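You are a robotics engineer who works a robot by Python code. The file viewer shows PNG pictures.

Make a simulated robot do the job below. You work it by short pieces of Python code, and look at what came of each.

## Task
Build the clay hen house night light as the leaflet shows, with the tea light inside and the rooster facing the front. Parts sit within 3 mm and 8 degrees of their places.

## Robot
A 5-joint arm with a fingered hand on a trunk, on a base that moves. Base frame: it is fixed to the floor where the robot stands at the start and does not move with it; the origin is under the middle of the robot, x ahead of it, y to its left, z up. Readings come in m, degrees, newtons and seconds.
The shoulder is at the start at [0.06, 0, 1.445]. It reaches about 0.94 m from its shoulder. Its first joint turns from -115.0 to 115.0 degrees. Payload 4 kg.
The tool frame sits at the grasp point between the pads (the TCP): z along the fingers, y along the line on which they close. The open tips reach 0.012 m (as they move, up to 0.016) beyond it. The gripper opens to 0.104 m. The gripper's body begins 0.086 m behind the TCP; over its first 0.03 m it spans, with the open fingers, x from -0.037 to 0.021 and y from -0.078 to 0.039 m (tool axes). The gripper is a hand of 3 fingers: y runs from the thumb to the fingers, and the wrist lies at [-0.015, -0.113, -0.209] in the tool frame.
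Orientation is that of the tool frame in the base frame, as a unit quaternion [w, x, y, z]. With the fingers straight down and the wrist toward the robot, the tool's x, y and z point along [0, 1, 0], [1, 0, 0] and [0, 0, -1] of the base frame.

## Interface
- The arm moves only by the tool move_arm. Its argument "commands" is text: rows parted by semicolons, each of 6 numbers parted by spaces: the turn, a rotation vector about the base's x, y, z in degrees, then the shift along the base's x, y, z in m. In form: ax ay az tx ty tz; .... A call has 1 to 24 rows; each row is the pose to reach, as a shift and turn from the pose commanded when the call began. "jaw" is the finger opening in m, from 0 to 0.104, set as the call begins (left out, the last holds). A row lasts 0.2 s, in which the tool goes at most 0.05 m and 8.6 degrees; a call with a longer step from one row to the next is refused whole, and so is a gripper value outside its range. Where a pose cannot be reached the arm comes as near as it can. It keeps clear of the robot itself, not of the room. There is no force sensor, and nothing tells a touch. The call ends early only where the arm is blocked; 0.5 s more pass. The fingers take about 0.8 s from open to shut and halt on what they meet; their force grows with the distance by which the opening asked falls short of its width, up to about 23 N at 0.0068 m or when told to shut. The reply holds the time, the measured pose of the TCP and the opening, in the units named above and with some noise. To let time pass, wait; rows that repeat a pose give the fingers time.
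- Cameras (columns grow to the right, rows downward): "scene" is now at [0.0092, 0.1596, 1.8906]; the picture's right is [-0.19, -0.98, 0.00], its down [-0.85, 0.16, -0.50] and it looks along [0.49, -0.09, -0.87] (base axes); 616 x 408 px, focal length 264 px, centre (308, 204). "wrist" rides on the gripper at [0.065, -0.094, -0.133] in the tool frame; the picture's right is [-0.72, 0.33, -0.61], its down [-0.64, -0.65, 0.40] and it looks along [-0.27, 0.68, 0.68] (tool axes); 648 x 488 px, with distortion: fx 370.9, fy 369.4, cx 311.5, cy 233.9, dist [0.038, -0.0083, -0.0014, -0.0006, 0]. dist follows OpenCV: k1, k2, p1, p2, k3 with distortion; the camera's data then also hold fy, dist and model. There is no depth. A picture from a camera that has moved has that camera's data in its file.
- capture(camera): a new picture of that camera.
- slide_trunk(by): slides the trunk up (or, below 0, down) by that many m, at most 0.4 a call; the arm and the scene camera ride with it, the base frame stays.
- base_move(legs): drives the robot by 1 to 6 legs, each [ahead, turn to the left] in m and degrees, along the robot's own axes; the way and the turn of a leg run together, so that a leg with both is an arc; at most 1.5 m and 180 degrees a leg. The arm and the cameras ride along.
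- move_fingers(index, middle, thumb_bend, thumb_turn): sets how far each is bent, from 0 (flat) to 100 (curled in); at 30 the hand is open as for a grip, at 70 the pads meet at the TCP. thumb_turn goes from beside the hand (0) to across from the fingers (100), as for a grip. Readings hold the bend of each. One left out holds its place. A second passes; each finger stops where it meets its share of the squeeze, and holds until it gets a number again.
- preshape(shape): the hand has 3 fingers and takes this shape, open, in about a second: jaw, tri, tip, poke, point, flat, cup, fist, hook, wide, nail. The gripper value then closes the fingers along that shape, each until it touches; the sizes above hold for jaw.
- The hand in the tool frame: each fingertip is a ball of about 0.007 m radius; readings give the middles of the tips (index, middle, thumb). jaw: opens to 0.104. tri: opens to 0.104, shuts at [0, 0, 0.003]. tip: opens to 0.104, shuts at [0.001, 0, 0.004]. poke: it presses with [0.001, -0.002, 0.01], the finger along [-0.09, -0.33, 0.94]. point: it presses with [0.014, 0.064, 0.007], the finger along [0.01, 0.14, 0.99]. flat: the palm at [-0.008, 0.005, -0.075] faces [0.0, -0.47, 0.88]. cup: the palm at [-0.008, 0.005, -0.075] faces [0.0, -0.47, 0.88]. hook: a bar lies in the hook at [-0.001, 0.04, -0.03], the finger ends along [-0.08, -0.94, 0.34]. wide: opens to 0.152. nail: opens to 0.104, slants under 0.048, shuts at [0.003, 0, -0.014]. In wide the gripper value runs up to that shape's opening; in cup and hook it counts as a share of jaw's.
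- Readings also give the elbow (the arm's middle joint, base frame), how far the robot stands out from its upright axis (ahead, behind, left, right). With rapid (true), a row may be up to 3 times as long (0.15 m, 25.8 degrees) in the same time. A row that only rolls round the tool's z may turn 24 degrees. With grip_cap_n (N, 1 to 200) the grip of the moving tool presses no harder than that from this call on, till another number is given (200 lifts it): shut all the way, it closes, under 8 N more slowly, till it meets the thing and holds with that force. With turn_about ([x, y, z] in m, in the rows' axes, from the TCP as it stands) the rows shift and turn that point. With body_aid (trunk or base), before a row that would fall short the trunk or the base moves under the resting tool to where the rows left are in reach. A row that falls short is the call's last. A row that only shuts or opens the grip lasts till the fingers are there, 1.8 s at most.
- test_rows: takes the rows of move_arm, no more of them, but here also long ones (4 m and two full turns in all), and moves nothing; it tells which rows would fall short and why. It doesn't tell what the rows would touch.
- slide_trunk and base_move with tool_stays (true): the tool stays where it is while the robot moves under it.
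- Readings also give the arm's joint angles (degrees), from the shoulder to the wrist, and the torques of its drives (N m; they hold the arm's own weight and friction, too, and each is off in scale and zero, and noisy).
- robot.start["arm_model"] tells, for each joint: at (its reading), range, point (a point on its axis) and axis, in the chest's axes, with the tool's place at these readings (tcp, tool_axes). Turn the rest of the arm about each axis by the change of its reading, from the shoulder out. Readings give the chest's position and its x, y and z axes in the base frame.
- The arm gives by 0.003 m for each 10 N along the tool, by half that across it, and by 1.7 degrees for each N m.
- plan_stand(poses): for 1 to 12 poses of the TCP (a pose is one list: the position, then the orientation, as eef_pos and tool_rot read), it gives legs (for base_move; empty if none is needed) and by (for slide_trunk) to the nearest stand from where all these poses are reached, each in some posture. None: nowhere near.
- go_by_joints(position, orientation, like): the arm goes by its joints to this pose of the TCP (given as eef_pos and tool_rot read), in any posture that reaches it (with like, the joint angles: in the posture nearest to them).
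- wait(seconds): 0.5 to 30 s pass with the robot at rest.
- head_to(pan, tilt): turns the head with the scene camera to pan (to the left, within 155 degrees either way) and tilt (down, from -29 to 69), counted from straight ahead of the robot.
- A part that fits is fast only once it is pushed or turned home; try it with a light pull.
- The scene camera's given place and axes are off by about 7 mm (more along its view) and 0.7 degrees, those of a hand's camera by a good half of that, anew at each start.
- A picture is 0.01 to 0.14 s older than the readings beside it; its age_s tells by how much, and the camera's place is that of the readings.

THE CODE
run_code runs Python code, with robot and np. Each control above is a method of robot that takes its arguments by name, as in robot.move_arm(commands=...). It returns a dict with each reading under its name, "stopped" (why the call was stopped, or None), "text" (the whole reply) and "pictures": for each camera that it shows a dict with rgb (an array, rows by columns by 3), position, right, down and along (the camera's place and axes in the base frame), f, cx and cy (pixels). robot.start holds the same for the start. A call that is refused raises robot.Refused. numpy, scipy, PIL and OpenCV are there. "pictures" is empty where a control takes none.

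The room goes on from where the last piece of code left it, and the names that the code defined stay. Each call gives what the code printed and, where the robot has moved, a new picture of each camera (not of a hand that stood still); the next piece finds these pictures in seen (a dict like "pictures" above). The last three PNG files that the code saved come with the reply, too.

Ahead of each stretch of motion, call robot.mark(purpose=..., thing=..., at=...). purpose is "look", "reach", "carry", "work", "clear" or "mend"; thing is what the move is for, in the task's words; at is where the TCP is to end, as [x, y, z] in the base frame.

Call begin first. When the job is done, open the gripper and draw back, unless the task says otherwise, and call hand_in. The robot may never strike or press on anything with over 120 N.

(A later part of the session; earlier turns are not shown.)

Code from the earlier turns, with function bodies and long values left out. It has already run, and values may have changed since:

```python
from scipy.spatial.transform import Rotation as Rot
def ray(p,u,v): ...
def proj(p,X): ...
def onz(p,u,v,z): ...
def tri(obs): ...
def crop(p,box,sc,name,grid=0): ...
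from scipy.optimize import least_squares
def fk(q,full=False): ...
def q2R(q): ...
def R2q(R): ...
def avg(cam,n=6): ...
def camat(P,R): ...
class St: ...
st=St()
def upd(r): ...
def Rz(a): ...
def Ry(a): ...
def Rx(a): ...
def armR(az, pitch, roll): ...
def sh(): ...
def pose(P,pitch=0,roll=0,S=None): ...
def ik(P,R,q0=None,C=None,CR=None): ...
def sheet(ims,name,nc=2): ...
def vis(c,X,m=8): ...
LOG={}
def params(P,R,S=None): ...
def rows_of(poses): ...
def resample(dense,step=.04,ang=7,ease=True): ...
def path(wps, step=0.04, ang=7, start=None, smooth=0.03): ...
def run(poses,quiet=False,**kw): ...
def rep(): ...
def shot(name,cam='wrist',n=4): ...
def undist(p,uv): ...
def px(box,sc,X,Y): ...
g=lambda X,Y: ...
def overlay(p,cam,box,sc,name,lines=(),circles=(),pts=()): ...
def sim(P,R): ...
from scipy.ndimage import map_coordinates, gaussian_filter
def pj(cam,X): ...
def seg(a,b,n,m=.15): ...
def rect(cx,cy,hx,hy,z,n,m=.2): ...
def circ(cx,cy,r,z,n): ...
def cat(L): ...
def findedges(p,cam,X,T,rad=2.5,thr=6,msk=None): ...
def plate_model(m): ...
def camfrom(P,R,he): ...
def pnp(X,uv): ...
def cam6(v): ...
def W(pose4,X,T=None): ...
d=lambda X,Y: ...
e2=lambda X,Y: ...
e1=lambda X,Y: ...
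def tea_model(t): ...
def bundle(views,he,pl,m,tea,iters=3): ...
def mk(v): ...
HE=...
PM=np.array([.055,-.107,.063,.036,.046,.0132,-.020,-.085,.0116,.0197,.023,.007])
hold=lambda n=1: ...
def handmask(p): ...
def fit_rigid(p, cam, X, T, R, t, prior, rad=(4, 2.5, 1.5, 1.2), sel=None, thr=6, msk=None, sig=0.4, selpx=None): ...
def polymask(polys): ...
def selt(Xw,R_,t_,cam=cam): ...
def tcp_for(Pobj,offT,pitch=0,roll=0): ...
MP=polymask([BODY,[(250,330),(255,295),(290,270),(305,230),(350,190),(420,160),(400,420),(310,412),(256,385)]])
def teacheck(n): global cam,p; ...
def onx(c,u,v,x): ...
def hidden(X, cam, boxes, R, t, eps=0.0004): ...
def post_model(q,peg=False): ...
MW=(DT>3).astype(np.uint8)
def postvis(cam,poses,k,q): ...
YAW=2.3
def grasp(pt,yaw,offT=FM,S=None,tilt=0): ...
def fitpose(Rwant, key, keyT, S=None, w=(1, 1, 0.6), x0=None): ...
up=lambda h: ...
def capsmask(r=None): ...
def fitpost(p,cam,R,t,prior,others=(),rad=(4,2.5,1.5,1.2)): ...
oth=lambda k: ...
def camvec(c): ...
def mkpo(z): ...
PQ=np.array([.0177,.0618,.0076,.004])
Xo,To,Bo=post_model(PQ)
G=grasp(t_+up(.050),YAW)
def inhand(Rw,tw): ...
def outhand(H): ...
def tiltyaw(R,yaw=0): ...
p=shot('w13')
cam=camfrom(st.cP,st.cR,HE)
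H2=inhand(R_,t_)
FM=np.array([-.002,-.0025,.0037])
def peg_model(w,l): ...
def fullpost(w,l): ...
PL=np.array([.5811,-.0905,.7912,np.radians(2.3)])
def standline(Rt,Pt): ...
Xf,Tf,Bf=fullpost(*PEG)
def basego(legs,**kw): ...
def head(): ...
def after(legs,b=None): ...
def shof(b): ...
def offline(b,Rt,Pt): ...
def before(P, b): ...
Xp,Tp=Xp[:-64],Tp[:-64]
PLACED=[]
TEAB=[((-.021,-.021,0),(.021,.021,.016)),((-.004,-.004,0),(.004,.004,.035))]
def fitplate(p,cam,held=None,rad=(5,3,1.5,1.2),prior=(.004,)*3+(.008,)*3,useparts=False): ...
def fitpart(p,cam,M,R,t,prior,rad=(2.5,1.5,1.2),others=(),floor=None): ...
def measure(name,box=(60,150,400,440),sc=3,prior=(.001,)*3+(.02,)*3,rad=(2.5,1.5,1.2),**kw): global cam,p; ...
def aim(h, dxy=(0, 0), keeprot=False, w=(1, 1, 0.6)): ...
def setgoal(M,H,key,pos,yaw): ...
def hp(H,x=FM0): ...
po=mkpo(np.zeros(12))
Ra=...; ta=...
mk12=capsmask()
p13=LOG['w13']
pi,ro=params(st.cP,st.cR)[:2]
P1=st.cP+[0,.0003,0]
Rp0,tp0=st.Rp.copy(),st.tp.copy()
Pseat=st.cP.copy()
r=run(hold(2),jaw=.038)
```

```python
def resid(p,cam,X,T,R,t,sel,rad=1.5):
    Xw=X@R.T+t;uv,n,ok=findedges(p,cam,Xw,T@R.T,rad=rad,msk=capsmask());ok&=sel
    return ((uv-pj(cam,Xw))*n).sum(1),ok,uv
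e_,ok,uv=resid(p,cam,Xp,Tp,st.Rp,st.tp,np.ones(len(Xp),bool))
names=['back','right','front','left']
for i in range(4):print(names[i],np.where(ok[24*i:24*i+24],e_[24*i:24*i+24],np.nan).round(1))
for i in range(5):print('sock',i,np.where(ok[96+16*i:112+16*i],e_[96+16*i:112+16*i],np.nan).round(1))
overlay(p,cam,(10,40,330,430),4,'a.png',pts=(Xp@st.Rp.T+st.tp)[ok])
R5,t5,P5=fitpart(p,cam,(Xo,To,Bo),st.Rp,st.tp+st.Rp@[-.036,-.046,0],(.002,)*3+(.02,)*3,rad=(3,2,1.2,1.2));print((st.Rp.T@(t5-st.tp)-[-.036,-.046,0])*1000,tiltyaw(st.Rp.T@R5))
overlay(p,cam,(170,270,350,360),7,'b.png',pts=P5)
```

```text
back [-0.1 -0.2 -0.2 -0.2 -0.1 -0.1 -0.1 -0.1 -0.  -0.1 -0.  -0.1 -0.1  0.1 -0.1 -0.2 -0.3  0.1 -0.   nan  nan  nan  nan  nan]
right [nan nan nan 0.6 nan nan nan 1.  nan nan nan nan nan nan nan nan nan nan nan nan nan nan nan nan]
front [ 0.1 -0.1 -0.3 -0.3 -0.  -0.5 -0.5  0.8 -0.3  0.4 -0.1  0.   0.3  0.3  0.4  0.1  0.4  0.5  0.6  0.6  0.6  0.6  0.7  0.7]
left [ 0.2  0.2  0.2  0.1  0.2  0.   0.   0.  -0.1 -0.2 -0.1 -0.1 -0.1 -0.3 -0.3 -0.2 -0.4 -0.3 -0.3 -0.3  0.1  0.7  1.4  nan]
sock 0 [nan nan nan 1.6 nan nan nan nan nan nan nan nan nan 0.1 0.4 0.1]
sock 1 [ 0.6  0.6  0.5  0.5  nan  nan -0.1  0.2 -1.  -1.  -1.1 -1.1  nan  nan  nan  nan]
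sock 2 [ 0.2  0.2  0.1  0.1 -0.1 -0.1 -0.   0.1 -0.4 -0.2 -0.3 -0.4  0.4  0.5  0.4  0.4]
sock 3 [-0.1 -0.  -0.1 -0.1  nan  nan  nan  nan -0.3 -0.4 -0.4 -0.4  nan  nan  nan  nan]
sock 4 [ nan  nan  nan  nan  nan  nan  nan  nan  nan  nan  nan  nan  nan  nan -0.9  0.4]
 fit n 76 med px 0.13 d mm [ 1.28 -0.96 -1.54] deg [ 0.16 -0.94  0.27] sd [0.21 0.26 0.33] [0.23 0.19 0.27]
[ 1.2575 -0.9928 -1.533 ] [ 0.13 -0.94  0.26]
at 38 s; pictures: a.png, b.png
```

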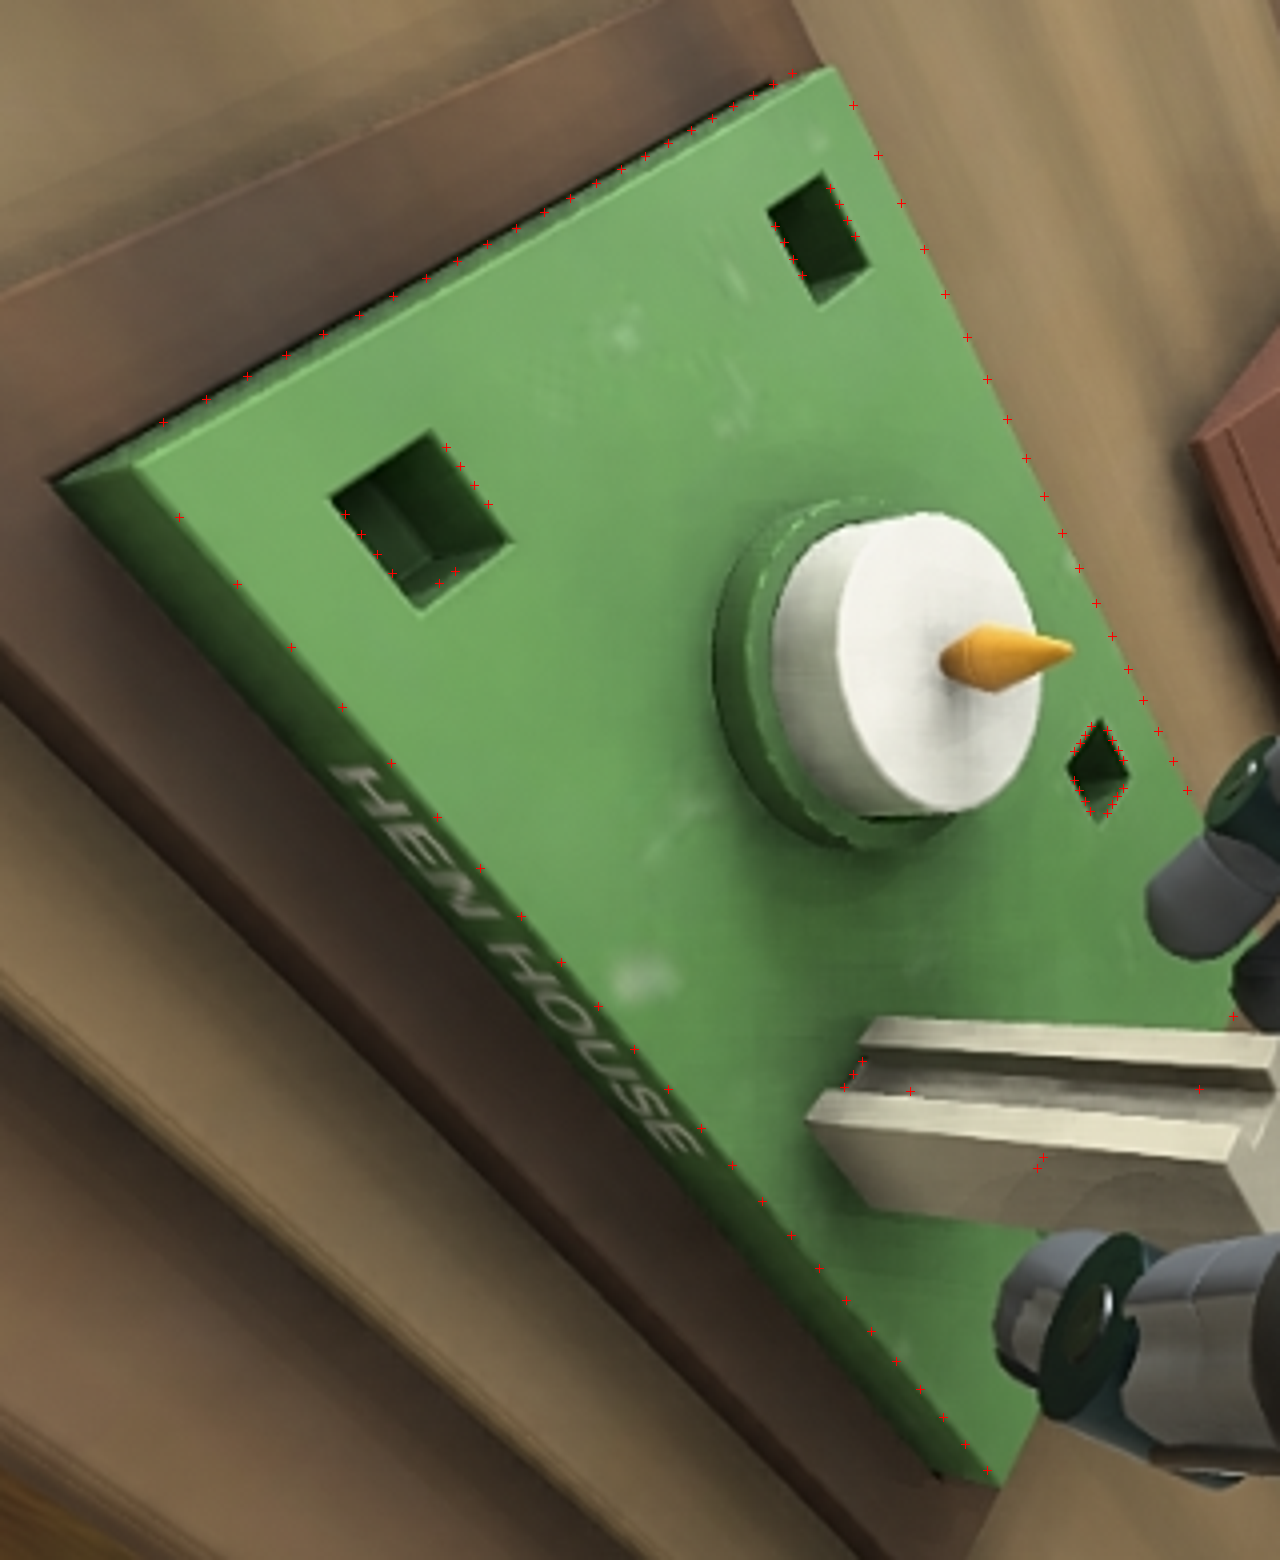

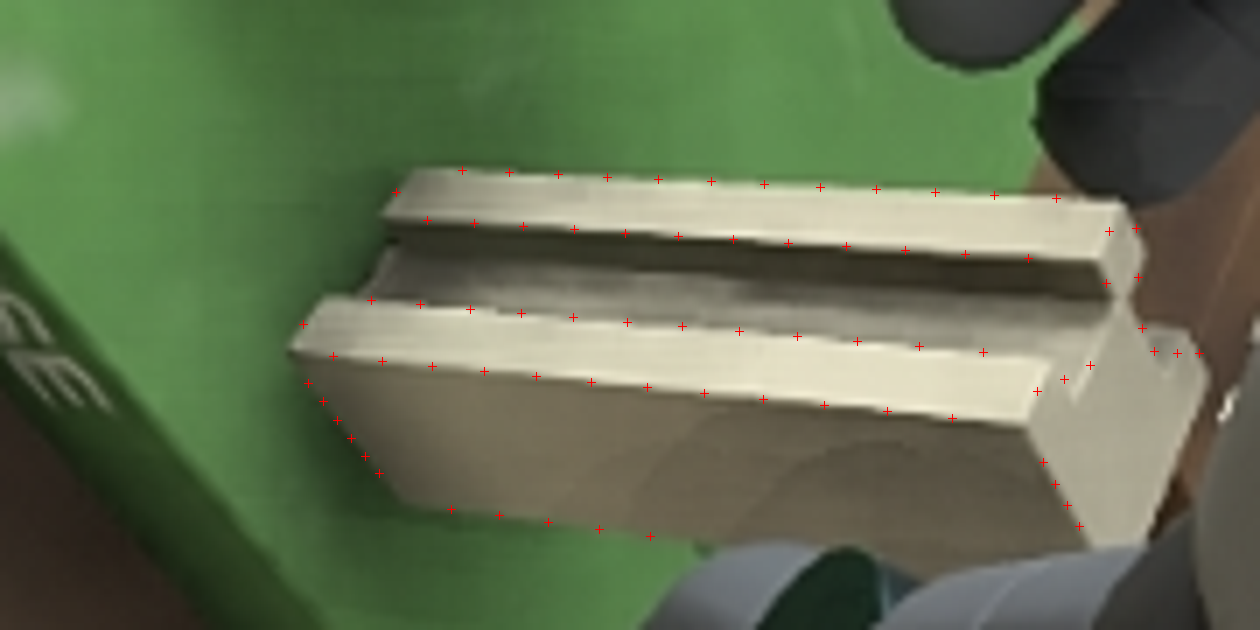

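```python
T30=[[0.006,0.0582,0.0031],[-0.0115,0.059,0.0044],[-0.001,-0.0592,0.0017]];T54=[[0.0061,0.0341,0.0043],[-0.0113,0.035,0.004],[0.0,-0.0342,0.0032]];T10=[[0.0066,0.0117,0.0043],[-0.0103,0.0124,0.0037],[-0.0001,-0.015,0.0033]]
VM={'w1':MW,'w3':MW,'w6':MP,'w9':capsmask({'fingertips':T54}),'w14':capsmask({'fingertips':T10})*polymask([[(195,315),(215,285),(340,285),(340,355),(215,348)]]),'w22':capsmask()*polymask([[(205,320),(222,288),(345,290),(345,360),(222,348)]])}
def findedges(p,cam,X,T,rad=2.5,thr=6,msk=None,pol=None):
    img=p['rgb'].astype(float);uv=pj(cam,X);t=pj(cam,X+T*1e-4)-uv;t/=np.linalg.norm(t,axis=1)[:,None];n=np.c_[-t[:,1],t[:,0]]
    ss=np.arange(-rad-.75,rad+.76,.25)
    if '_sp' not in p:
        from scipy.ndimage import spline_filter
        p['_sp']=[spline_filter(img[...,c],3,mode='nearest') for c in range(3)]
    prof=0
    for k in(-.8,0,.8):
        G=uv[:,None]+n[:,None]*ss[None,:,None]+t[:,None]*k
        prof=prof+np.stack([map_coordinates(p['_sp'][c],[G[...,1],G[...,0]],order=3,mode='nearest',prefilter=False) for c in range(3)],-1)/3
    dg=prof[:,4:]-prof[:,:-4];gr=np.linalg.norm(dg,axis=2)/1.73;s2=ss[2:-2]
    if pol is not None: gr=np.where(dg[...,1]*pol[:,None]>=0,gr,0)
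    i=np.argmax(gr,1);ok=(i>0)&(i<len(s2)-1);i=np.clip(i,1,len(s2)-2);ar=np.arange(len(i))
    a,b,c=gr[ar,i-1],gr[ar,i],gr[ar,i+1];off=s2[i]+np.clip(.25*.5*(a-c)/np.minimum(a-2*b+c,-1e-6),-.25,.25)
    dd=X-cam['position']
    ok&=(b>thr)&(uv[:,0]>3)&(uv[:,0]<644)&(uv[:,1]>3)&(uv[:,1]<484)&(dd@cam['along']/np.linalg.norm(dd,axis=1)>.55)
    if msk is not None: ok&=msk[np.clip(uv[:,1].round().astype(int),0,487),np.clip(uv[:,0].round().astype(int),0,647)]>0
    return uv+n*off[:,None],n,ok
def pm2(m):
    hx,y0,y1,sx,sy,ss,rx,ry,rs=m
    return plate_model(np.r_[m,.0197,.023,.007])[0][:-64],plate_model(np.r_[m,.0197,.023,.007])[1][:-64]
def socksonly(): a=np.zeros(176,bool);a[96:]=True;a[:24]=True;return a
m=PM[:9].copy();VV={}
for n in VM:
    q=LOG[n];c=camfrom(q['cP'],q['cR'],HE);sel=socksonly()
    if n in('w9','w14','w22'): sel=sel&~hidden(W(PL,Xp),c,TEAB,Rz(YAW),PL[:3])
    R,t,_=fit_rigid(q,c,Xp,Tp,Rz(YAW),PL[:3],(.003,)*3+(.005,)*3,rad=(5,3,2,1.2),sel=sel,msk=VM[n])
    Cm=np.stack([c['right'],c['down'],c['along']],1);VV[n]=np.r_[R.T@(c['position']-t),Rot.from_matrix(R.T@Cm).as_rotvec()]
    print(n,t,tiltyaw(R))
    cc=cam6(VV[n]);uv,nn,ok=findedges(q,cc,Xp,Tp,rad=4,msk=VM[n]);e_=((uv-pj(cc,Xp))*nn).sum(1)
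    for i in range(4):print('  ',names[i],np.where(ok[24*i:24*i+24],e_[24*i:24*i+24],np.nan).round(1)[::2])
ims=[overlay(LOG[n],cam6(VV[n]),b_,8,None,pts=Xp) for n,b_ in(('w22',(15,125,155,205)),('w6',(80,345,220,425)))]
sheet(ims,'a.png',1)
```

```text
fit n 104 med px 0.11 d mm [-0.2   1.35  0.13] deg [ 0.05 -0.19  0.02] sd [0.2  0.07 0.41] [0.18 0.16 0.08]
w1 [ 0.5809 -0.0891  0.7913] [ 0.04 -0.19  2.32]
   back [ 0.1 -0.  -0.  -0.1 -0.2 -0.3 -0.2 -0.1  0.1  0.2  0.2 -0.1]
   right [0.3 0.4 0.3 0.3 0.3 0.2 0.3 0.4 0.4 0.3 0.2 0.3]
   front [0.3 0.2 0.1 0.1 0.2 0.4 0.5 0.5 0.1 0.2 0.1 0.1]
   left [0.4 0.3 0.3 0.2 0.2 0.3 0.  0.4 0.4 0.2 0.  0.6]
 fit n 66 med px 0.06 d mm [0.3  1.4  0.79] deg [ 0.04 -0.02 -0.12] sd [0.08 0.12 0.39] [0.18 0.26 0.06]
w3 [ 0.5814 -0.0891  0.792 ] [ 0.04 -0.02  2.18]
   back [-0.  -0.1  0.2 -0.  -0.  -0.1  0.   0.1 -0.1 -0.1  nan  nan]
   right [nan nan nan nan nan nan nan nan 0.2 0.1 0.2 0.4]
   front [ 0.2  0.1 -0.1  nan  nan  nan  nan  0.1  0.2  0.2  0.   0. ]
   left [0.2 0.2 0.2 0.1 0.1 0.1 0.1 0.1 0.1 0.1 0.1 0.1]
 fit n 61 med px 0.10 d mm [ 0.3  -0.19  0.17] deg [ 0.04 -0.31 -0.02] sd [0.07 0.08 0.14] [0.12 0.14 0.05]
w6 [ 0.5814 -0.0907  0.7914] [ 0.04 -0.31  2.28]
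   back [ 0.1  0.1 -0.  -0.1 -0.2  nan  nan  nan  nan  nan  nan  nan]
   right [ nan  nan  nan  nan  nan  nan  nan  nan  0.2  0.  -0.   0. ]
   front [ nan  nan  nan -3.6 -3.9  0.4 -3.9 -3.5 -3.8  0.5 -0.3 -0. ]
   left [ 0.5  0.4  0.4  0.4  0.3  0.5  0.3  0.5  nan  0.4  0.5 -3.3]
 fit n 88 med px 0.08 d mm [-0.18 -2.24 -0.13] deg [ 0.1  -0.03 -0.24] sd [0.1  0.07 0.26] [0.14 0.14 0.06]
w9 [ 0.5809 -0.0927  0.7911] [ 0.1  -0.03  2.06]
   back [-0.   0.2 -0.1 -0.   0.1 -0.   0.   0.1 -0.1 -0.2 -0.1 -0.1]
   right [ 0.3  0.2  0.  -0.1 -0.1  nan  nan  nan  nan  nan  nan  nan]
   front [ 0.1  0.1  0.1  0.1  0.1  0.3  0.3  0.4  0.4  0.4 -0.1  0.1]
   left [-1.1 -1.  -1.1 -0.8 -1.  -0.8 -0.7 -0.8 -0.8 -0.8 -0.8 -0.7]
 fit n 80 med px 0.09 d mm [ 0.33 -1.52  0.08] deg [-0.03 -0.14  0.09] sd [0.14 0.07 0.19] [0.08 0.09 0.05]
w14 [ 0.5814 -0.092   0.7913] [-0.04 -0.14  2.39]
   back [ 0.1  0.   0.   0.  -0.   0.  -0.  -0.  -0.1 -0.1 -0.1 -0. ]
   right [ nan  nan  nan  nan  nan  nan  nan  nan  0.  -0.   0.1  0.1]
   front [ 0.1  0.1  0.1 -0.1 -0.1  0.3 -2.5 -2.6  0.8 -2.9  1.1  1.3]
   left [-3.5 -3.3 -3.1 -2.9 -2.8 -2.8 -2.6 -2.5 -2.6 -2.4 -2.3 -1. ]
 fit n 67 med px 0.09 d mm [ 0.26 -1.83 -0.11] deg [-0.05 -0.26 -0.11] sd [0.24 0.08 0.28] [0.08 0.13 0.05]
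w22 [ 0.5814 -0.0923  0.7911] [-0.06 -0.26  2.19]
   back [ 0.1  0.  -0.  -0.1  0.   0.1 -0.1 -0.1 -0.2 -0.1  nan  nan]
   right [nan nan nan nan nan nan nan nan nan nan nan nan]
   front [-0.1 -0.3 -0.2 -0.4 -0.1  0.3  nan -3.1  0.8 -3.7 -0.3  1.4]
   left [ 0.5  nan -4.1 -4.  -3.9 -3.7 -3.5 -3.5 -3.4 -3.2 -2.7  0.6]
at 38 s; pictures: a.png
```

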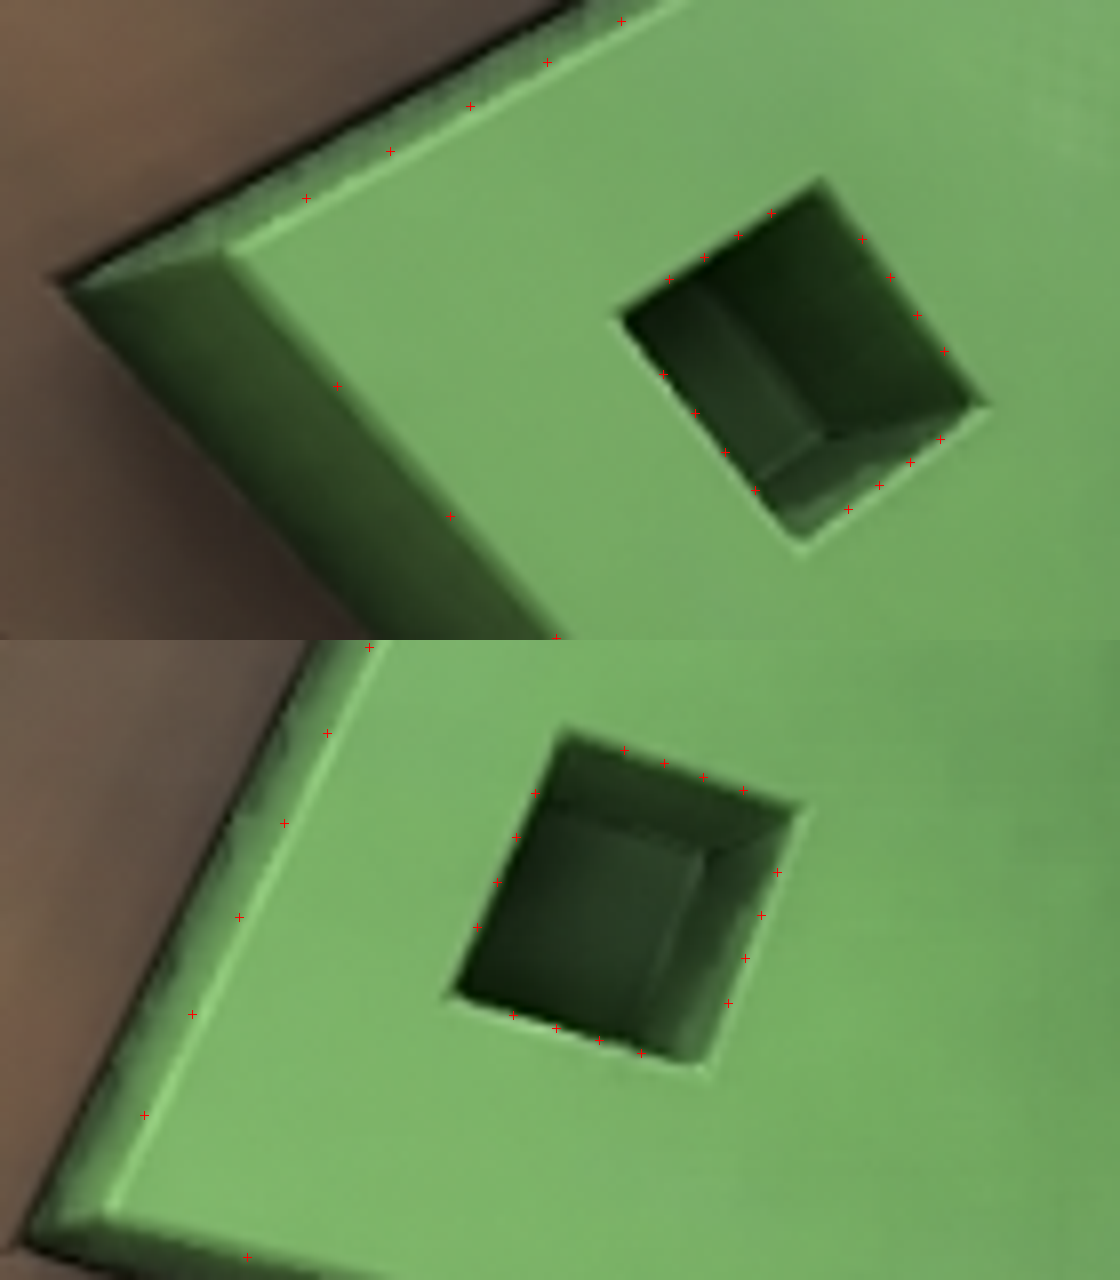

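```python
def fitplate(p,cam,held=None,rad=(5,3,2,1.2),prior=(.004,)*3+(.005,)*3,msk=None,R=None,t=None):
    msk=capsmask() if msk is None else msk
    def vis_(Xw,R_,t_):
        ok=~hidden(Xw,cam,TEAB,R_,t_)
        for _,_,B,R,t in PLACED: ok&=~hidden(Xw,cam,[(np.array(lo)-[.0012,.0012,.001],np.array(hi)+.0012) for lo,hi in B],R_@R,t_+R_@t,eps=0)
        if held is not None: ok&=~hidden(Xw,cam,[(np.array(lo)-.0012,np.array(hi)+.0012) for lo,hi in held[0]],held[1],held[2],eps=0)
        return ok
    R=st.Rp if R is None else R;t=st.tp if t is None else t
    c=R.T@(cam['position']-t);safe=np.ones(176,bool)
    safe[:24]=c[0]<.05;safe[24:48]=c[1]>-.1;safe[48:72]=c[0]>-.05;safe[72:96]=c[1]<.058
    R1,t1,P=fit_rigid(p,cam,Xp,Tp,R,t,prior,rad=rad,sel=lambda *a:vis_(*a)&safe,msk=msk)
    R1,t1,P=fit_rigid(p,cam,Xp,Tp,R1,t1,np.array(prior)*.6,rad=(1,.8),sel=vis_,msk=msk)
    return R1,t1,P
import io,contextlib
Hk=H2
for n in('w14','w15','w16','w17','w18','w19','w20','w21','w22'):
    q=LOG[n];c=camfrom(q['cP'],q['cR'],HE);mk_=capsmask({'fingertips':T10}) if n!='w22' else capsmask()
    with contextlib.redirect_stdout(io.StringIO()):
        Ro,to=q['cR']@Hk[0],q['cP']+q['cR']@Hk[1]
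        R1,t1,_=fitplate(q,c,(Bf,Ro,to),msk=mk_,R=Rz(YAW),t=np.array([.5814,-.0915,.790]))
        def sel(Xw,R_,t_): return ~hidden(Xw,c,Bf,R_,t_)&(Xw[:,2]>t1[2]-.002)&~((Xf[:,2]<-1e-4)&(Xw[:,2]<t1[2]+.001))
        Ro,to,_=fit_rigid(q,c,Xf,Tf,Ro,to,(.002,)*3+(.03,)*3,rad=(3,2,1.2,1.2),sel=sel,msk=mk_)
    Hk=(q['cR'].T@Ro,q['cR'].T@(to-q['cP']))
    print(n,t1,tiltyaw(R1),'key',((R1.T@(to+Ro@st.key-t1)-st.tkey)*1000).round(2),tiltyaw(R1.T@Ro),hp(Hk))
```

```text
w14 [ 0.5816 -0.0921  0.7911] [-0.05 -0.21  2.4 ] key [-1.67  0.32 22.97] [-0.44  1.55  0.14] [ 2.99  1.87 48.88]
w15 [ 0.5816 -0.092   0.7915] [ 0.   -0.35  2.2 ] key [-0.54  0.9  13.92] [-0.21  0.95 -0.47] [ 2.78  2.14 49.08]
w16 [ 0.5811 -0.0907  0.7882] [ 0.08 -0.25  2.21] key [-1.54  3.81 12.92] [2.57 1.67 1.71] [ 3.31  1.28 47.91]
w17 [ 0.5817 -0.092   0.792 ] [-0.02 -0.44  2.06] key [-1.89  2.29 13.23] [1.55 1.79 1.21] [ 3.42  0.87 48.45]
w18 [ 0.5818 -0.0916  0.791 ] [-0.02 -0.37  2.  ] key [-0.61  0.61 11.32] [0.46 1.23 0.42] [ 3.3   0.91 48.78]
w19 [ 0.5814 -0.0922  0.7912] [-0.1  -0.41  1.99] key [-0.3   0.63  7.02] [-0.35  1.17  0.07] [ 3.48  0.81 48.77]
w20 [ 0.5816 -0.0917  0.7885] [ 0.06 -0.31  2.08] key [-0.2   0.68  1.12] [-0.3   0.47 -0.06] [ 3.69  0.83 47.98]
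w21 [ 0.5814 -0.0922  0.7908] [-0.1  -0.38  2.14] key [-0.3   0.48  3.77] [-0.87  1.05 -0.23] [ 3.49  0.88 48.78]
w22 [ 0.5817 -0.0925  0.7907] [-0.1  -0.38  2.17] key [-0.18  0.66  1.04] [-0.06  0.04  0.06] [ 3.9   2.14 47.18]
at 38 s; pictures: none, as the robot has not moved
```

```python
PF={}
for n in('w9','w14','w22'):
    q=LOG[n];c=camfrom(q['cP'],q['cR'],HE)
    with contextlib.redirect_stdout(io.StringIO()):R1,t1,_=fitplate(q,c,None,msk=VM[n],R=Rz(YAW),t=np.array([.5814,-.092,.791]))
    Cm=np.stack([c['right'],c['down'],c['along']],1);PF[n]=cam6(np.r_[R1.T@(c['position']-t1),Rot.from_matrix(R1.T@Cm).as_rotvec()])
z=np.array([0,0,.016,.019])
for it in range(3):
    E={n:findedges(LOG[n],PF[n],*circ(z[0],z[1],z[3],z[2],60),rad=2 if it==0 else 1.2) for n in PF}
    o=least_squares(lambda z:np.concatenate([((pj(PF[n],circ(z[0],z[1],z[3],z[2],60)[0])-uv)*nn).sum(1)[ok] for n,(uv,nn,ok) in E.items()]),z,loss='soft_l1',f_scale=.3,x_scale=1e-3);z=o.x
print('tea top',z*1000,np.median(abs(o.fun)))
crop(LOG['w22'],(200,280,260,350),16,'a.png')
crop(LOG['w10'],(60,180,130,255),14,'b.png')
# rack hole in w13 vs posts
c13=camfrom(p13['cP'],p13['cR'],HE);Xa=[];Ta=[]
for k_ in 'ABC':
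    Xw,Tw,ok=postvis(c13,po,k_,PQ);Xa.append(Xw[ok]-po['D'][:3]);Ta.append(Tw[ok])
Rb,tb,_=fit_rigid(p13,c13,np.vstack(Xa),np.vstack(Ta),Ra,ta,[.003]*3+[.01]*3,msk=mk12,rad=(3,2,1.2,1.2))
Xh,Th=cat(rect(0,0,.0066,.0066,0,5));Rh,th,Ph=fit_rigid(p13,c13,Xh,Th,Rb@Rz(YAW),tb,[1e-5,1e-5,.003,1e-4,1e-4,1e-4],rad=(3,2,1.2));print((th-tb)*1000)
overlay(p13,c13,(95,285,145,335),16,'c.png',pts=Ph)
```

```text
tea top [-0.1882  0.8662 18.3047 18.9987] 0.15866705984836837
 fit n 276 med px 0.11 d mm [-1.11 -1.18 -0.01] deg [ 0.01 -0.09 -0.19] sd [0.09 0.05 0.13] [0.05 0.05 0.02]
 fit n 20 med px 0.18 d mm [ 0.    0.   -0.45] deg [-0. -0. -0.] sd [0.01 0.01 0.14] [0.01 0.01 0.01]
[ 0.0004  0.0005 -0.4538]
at 38 s; pictures: a.png, b.png, c.png
```

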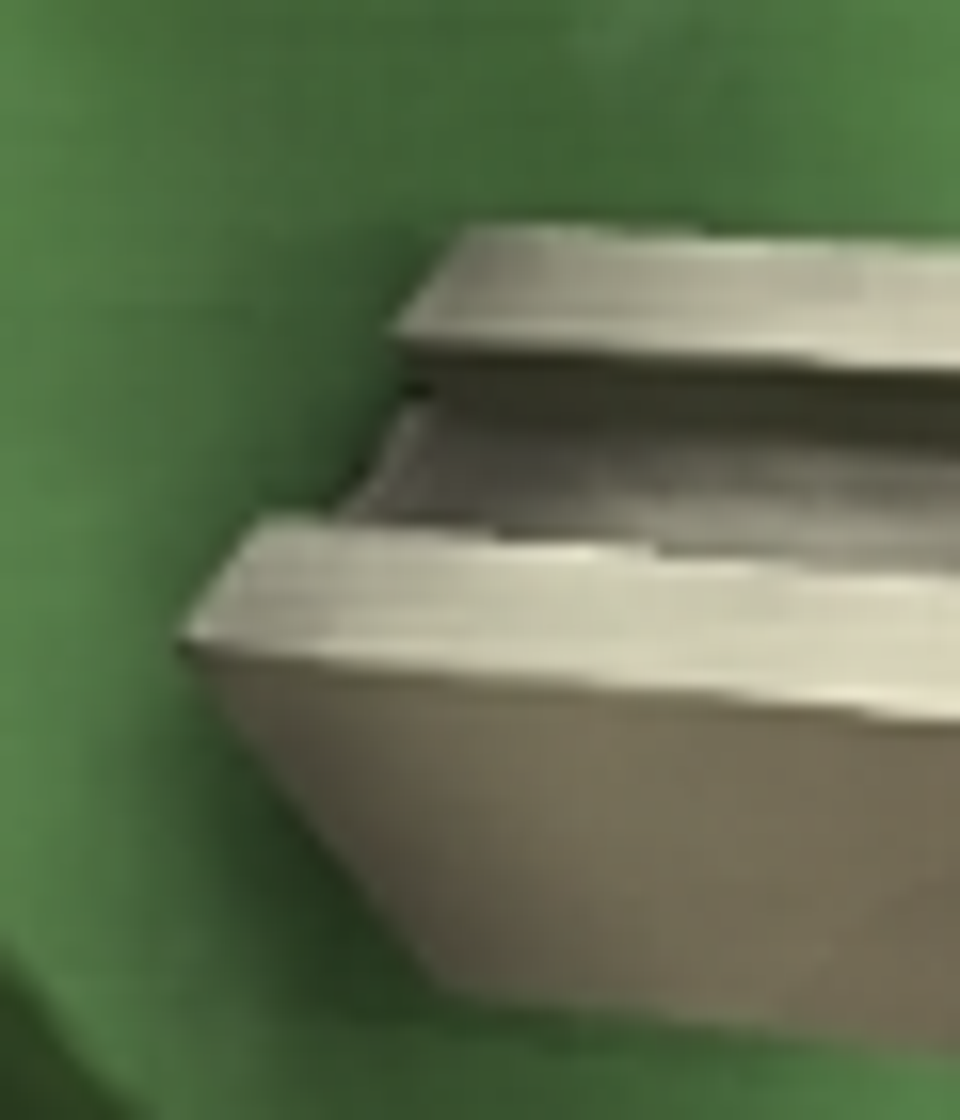

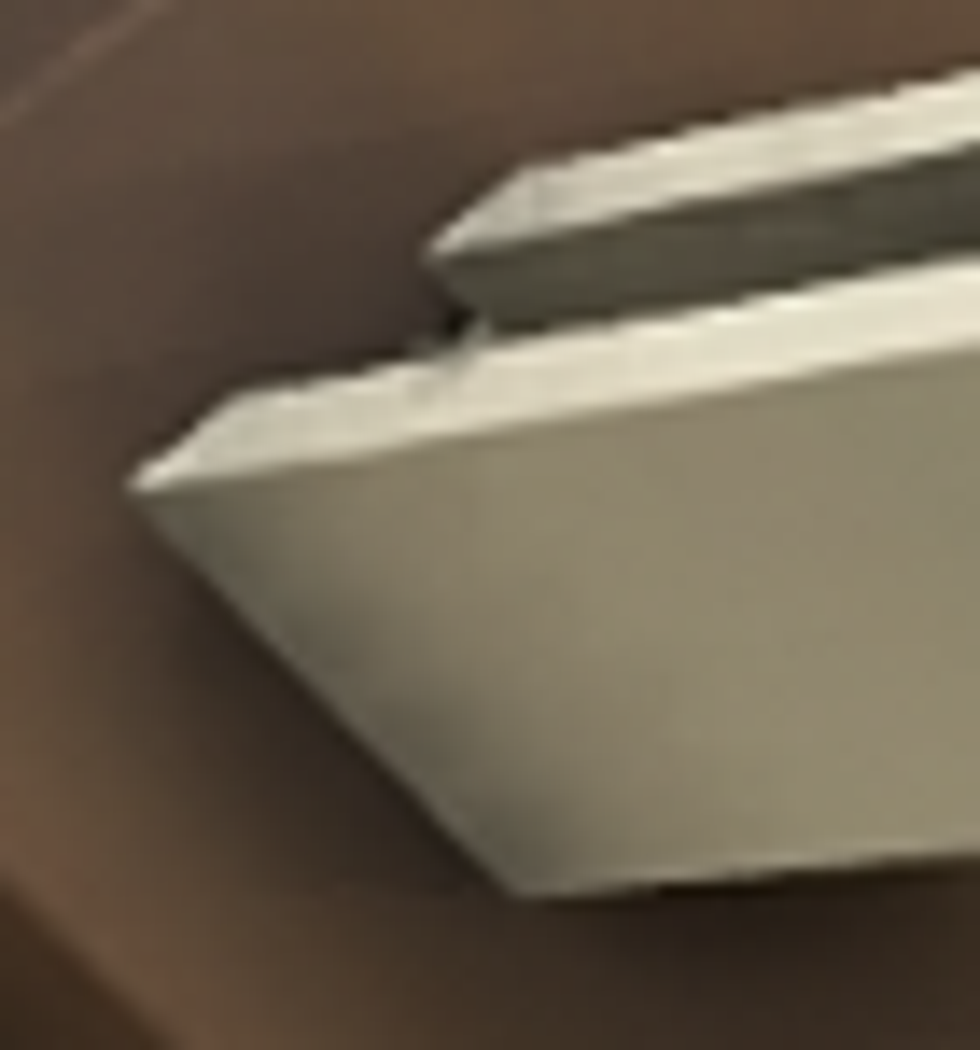

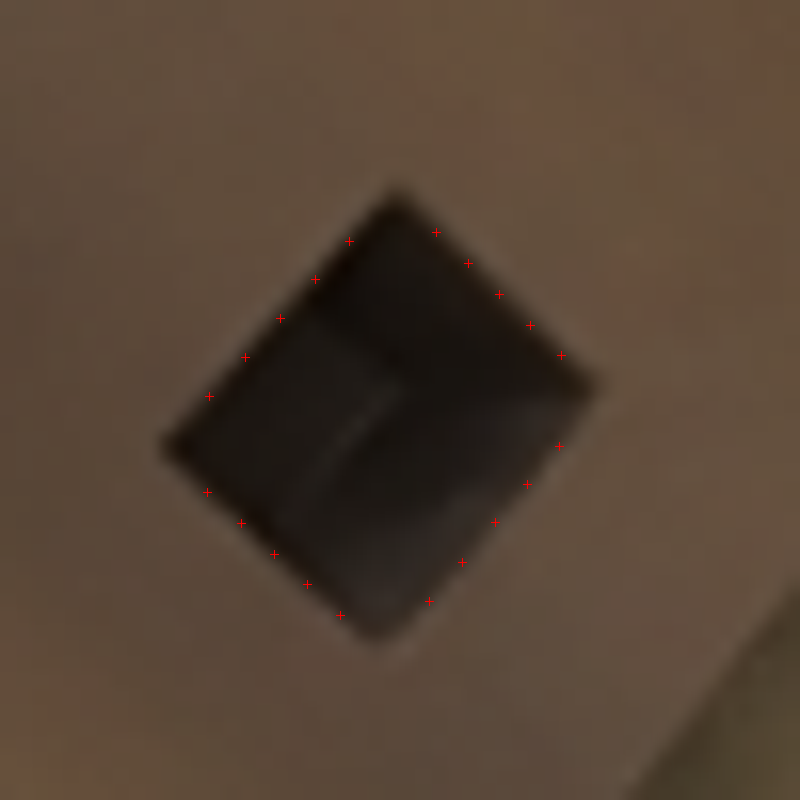

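```python
def gam(p,g=.6): 
    q=dict(p);q['rgb']=(255*(p['rgb']/255.)**g).astype(np.uint8);return q
ims=[]
for n,bx in(('w1',(88,198,153,258)),('w3',(202,332,272,402))):
    cc=cam6(VV[n]);a_=overlay(gam(LOG[n]),cc,bx,10,None);b_=overlay(gam(LOG[n]),cc,bx,10,None,pts=np.vstack([circ(0,0,.0197,0,16)[0],circ(0,0,.0197,.007,16)[0],circ(0,0,.023,0,16)[0]]))
    ims+=[a_.crop((0,0,700,700)),b_.crop((0,0,700,700))]
sheet(ims,'a.png')
overlay(gam(LOG['w22']),PF['w22'],(180,155,285,262),10,'b.png',pts=np.vstack([circ(0,0,.023,0,24)[0],circ(0,0,.023,.007,24)[0],circ(z[0],z[1],z[3],z[2],24)[0]]))
for n in PF:
    R6,t6,_=fit_rigid(LOG[n],PF[n],*circ(0,0,.019,0,60),np.eye(3),z[:3],[.001]*3+[.05,.05,1e-4],rad=(1.5,1.2))
```

```text
fit n 57 med px 0.05 d mm [-0.12 -0.19  0.08] deg [ 0.16  0.16 -0.  ] sd [0.23 0.19 0.62] [0.61 0.59 0.01]
 fit n 57 med px 0.10 d mm [ 0.24 -0.04 -0.25] deg [-0.26 -0.1   0.  ] sd [0.32 0.2  0.38] [0.3  0.29 0.01]
 fit n 56 med px 0.12 d mm [ 0.42 -0.15 -0.37] deg [-0.48 -0.08  0.  ] sd [0.34 0.21 0.34] [0.26 0.26 0.01]
at 38 s; pictures: a.png, b.png
```

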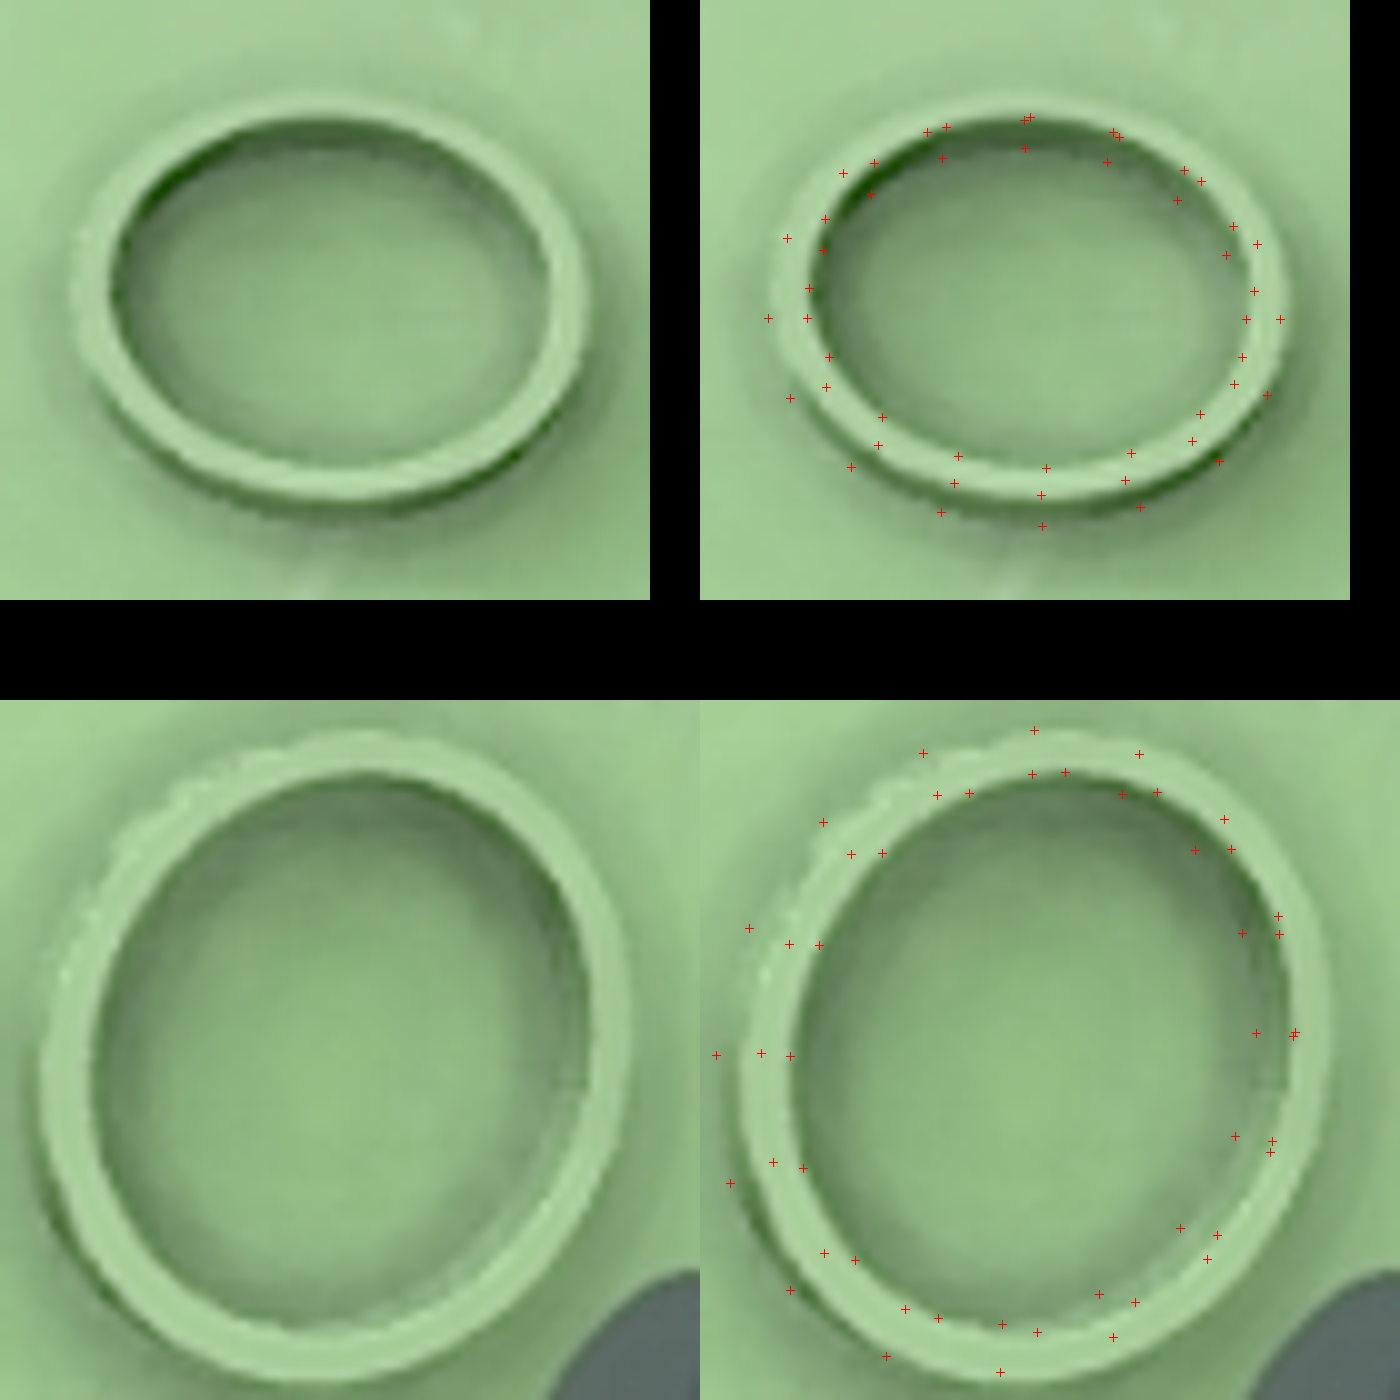

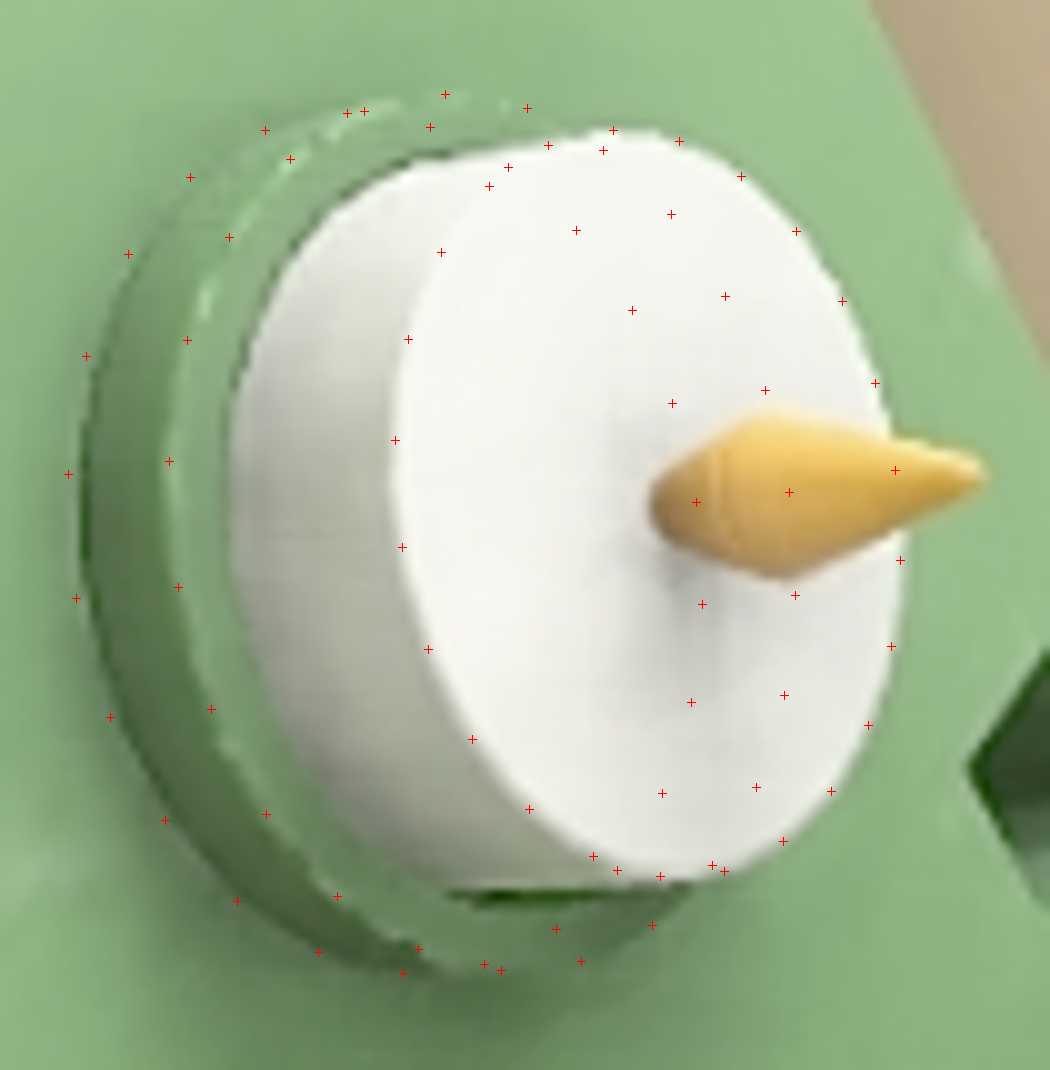

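```python
ZS=.001
PLACED.append((Xo,To,Bo,np.eye(3),np.array([-.0362,-.0454,ZS])))
st.Rp,st.tp=Rz(2.25),np.array([.5815,-.092,.791])
PO={k:v.copy() for k,v in po.items() if k!='D'}
for k in PO: PO[k][:3]+=[0,-.0005,-.001]
def gopost(k,off=FM,via=None,mark=None):
    global p,cam,G,Rk,tk
    G=grasp(PO[k][:3]+up(.050),YAW,off);print(G[0],G[2:],ik(G[0],G[1])[0])
    pi,ro=params(st.cP,st.cR)[:2]
    pp=path((via or [])+[(G[0]+up(.075),G[2],G[3]),(G[0]+up(.03),G[2],G[3])],smooth=.04)
    robot.mark(purpose='reach',thing=mark,at=list(G[0]))
    r=run(pp,jaw=.038)
    p=shot('pick'+k);cam=camfrom(st.cP,st.cR,HE)
    Rk,tk,P_=fitpost(p,cam,Rz(np.degrees(PO[k][3])),PO[k][:3],[.003,.003,.002,.005,.005,.01],oth(k),rad=(5,3,2,1.2))
    overlay(p,cam,(60,150,420,488),3,'a.png',pts=P_,circles=[(st.cP+st.cR@t,.007) for t in np.array(r['fingertips'])])
pi,ro=params(st.cP,st.cR)[:2]
offB=np.array([-.0012,-.0025,.0037])
gopost('B',offB,via=[(st.cP+up(.065),pi,ro)],mark='post for the back right corner')
```

```text
[ 0.7124 -0.3282  0.8388] (np.float64(12.78884116127881), np.float64(-50.425138423139174), -36.058012063330445, np.float64(-35.69527153361466)) [ 75.3647 107.6911  42.3393 -19.8149 -50.4265]
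t 40.7 P [ 0.7105 -0.3276  0.868 ] err mm [-1.9233  0.6464 -0.7848] rot [0.23 0.37 0.14] w 0.038 q [ 75.3 100.4  52.6 -22.4 -50.5] chest 1.4446
 fit n 112 med px 0.10 d mm [ 1.37 -2.71  0.65] deg [-0.05 -0.28 -0.14] sd [0.18 0.26 0.21] [0.17 0.12 0.22]
at 41 s; pictures: scene, wrist, a.png
```

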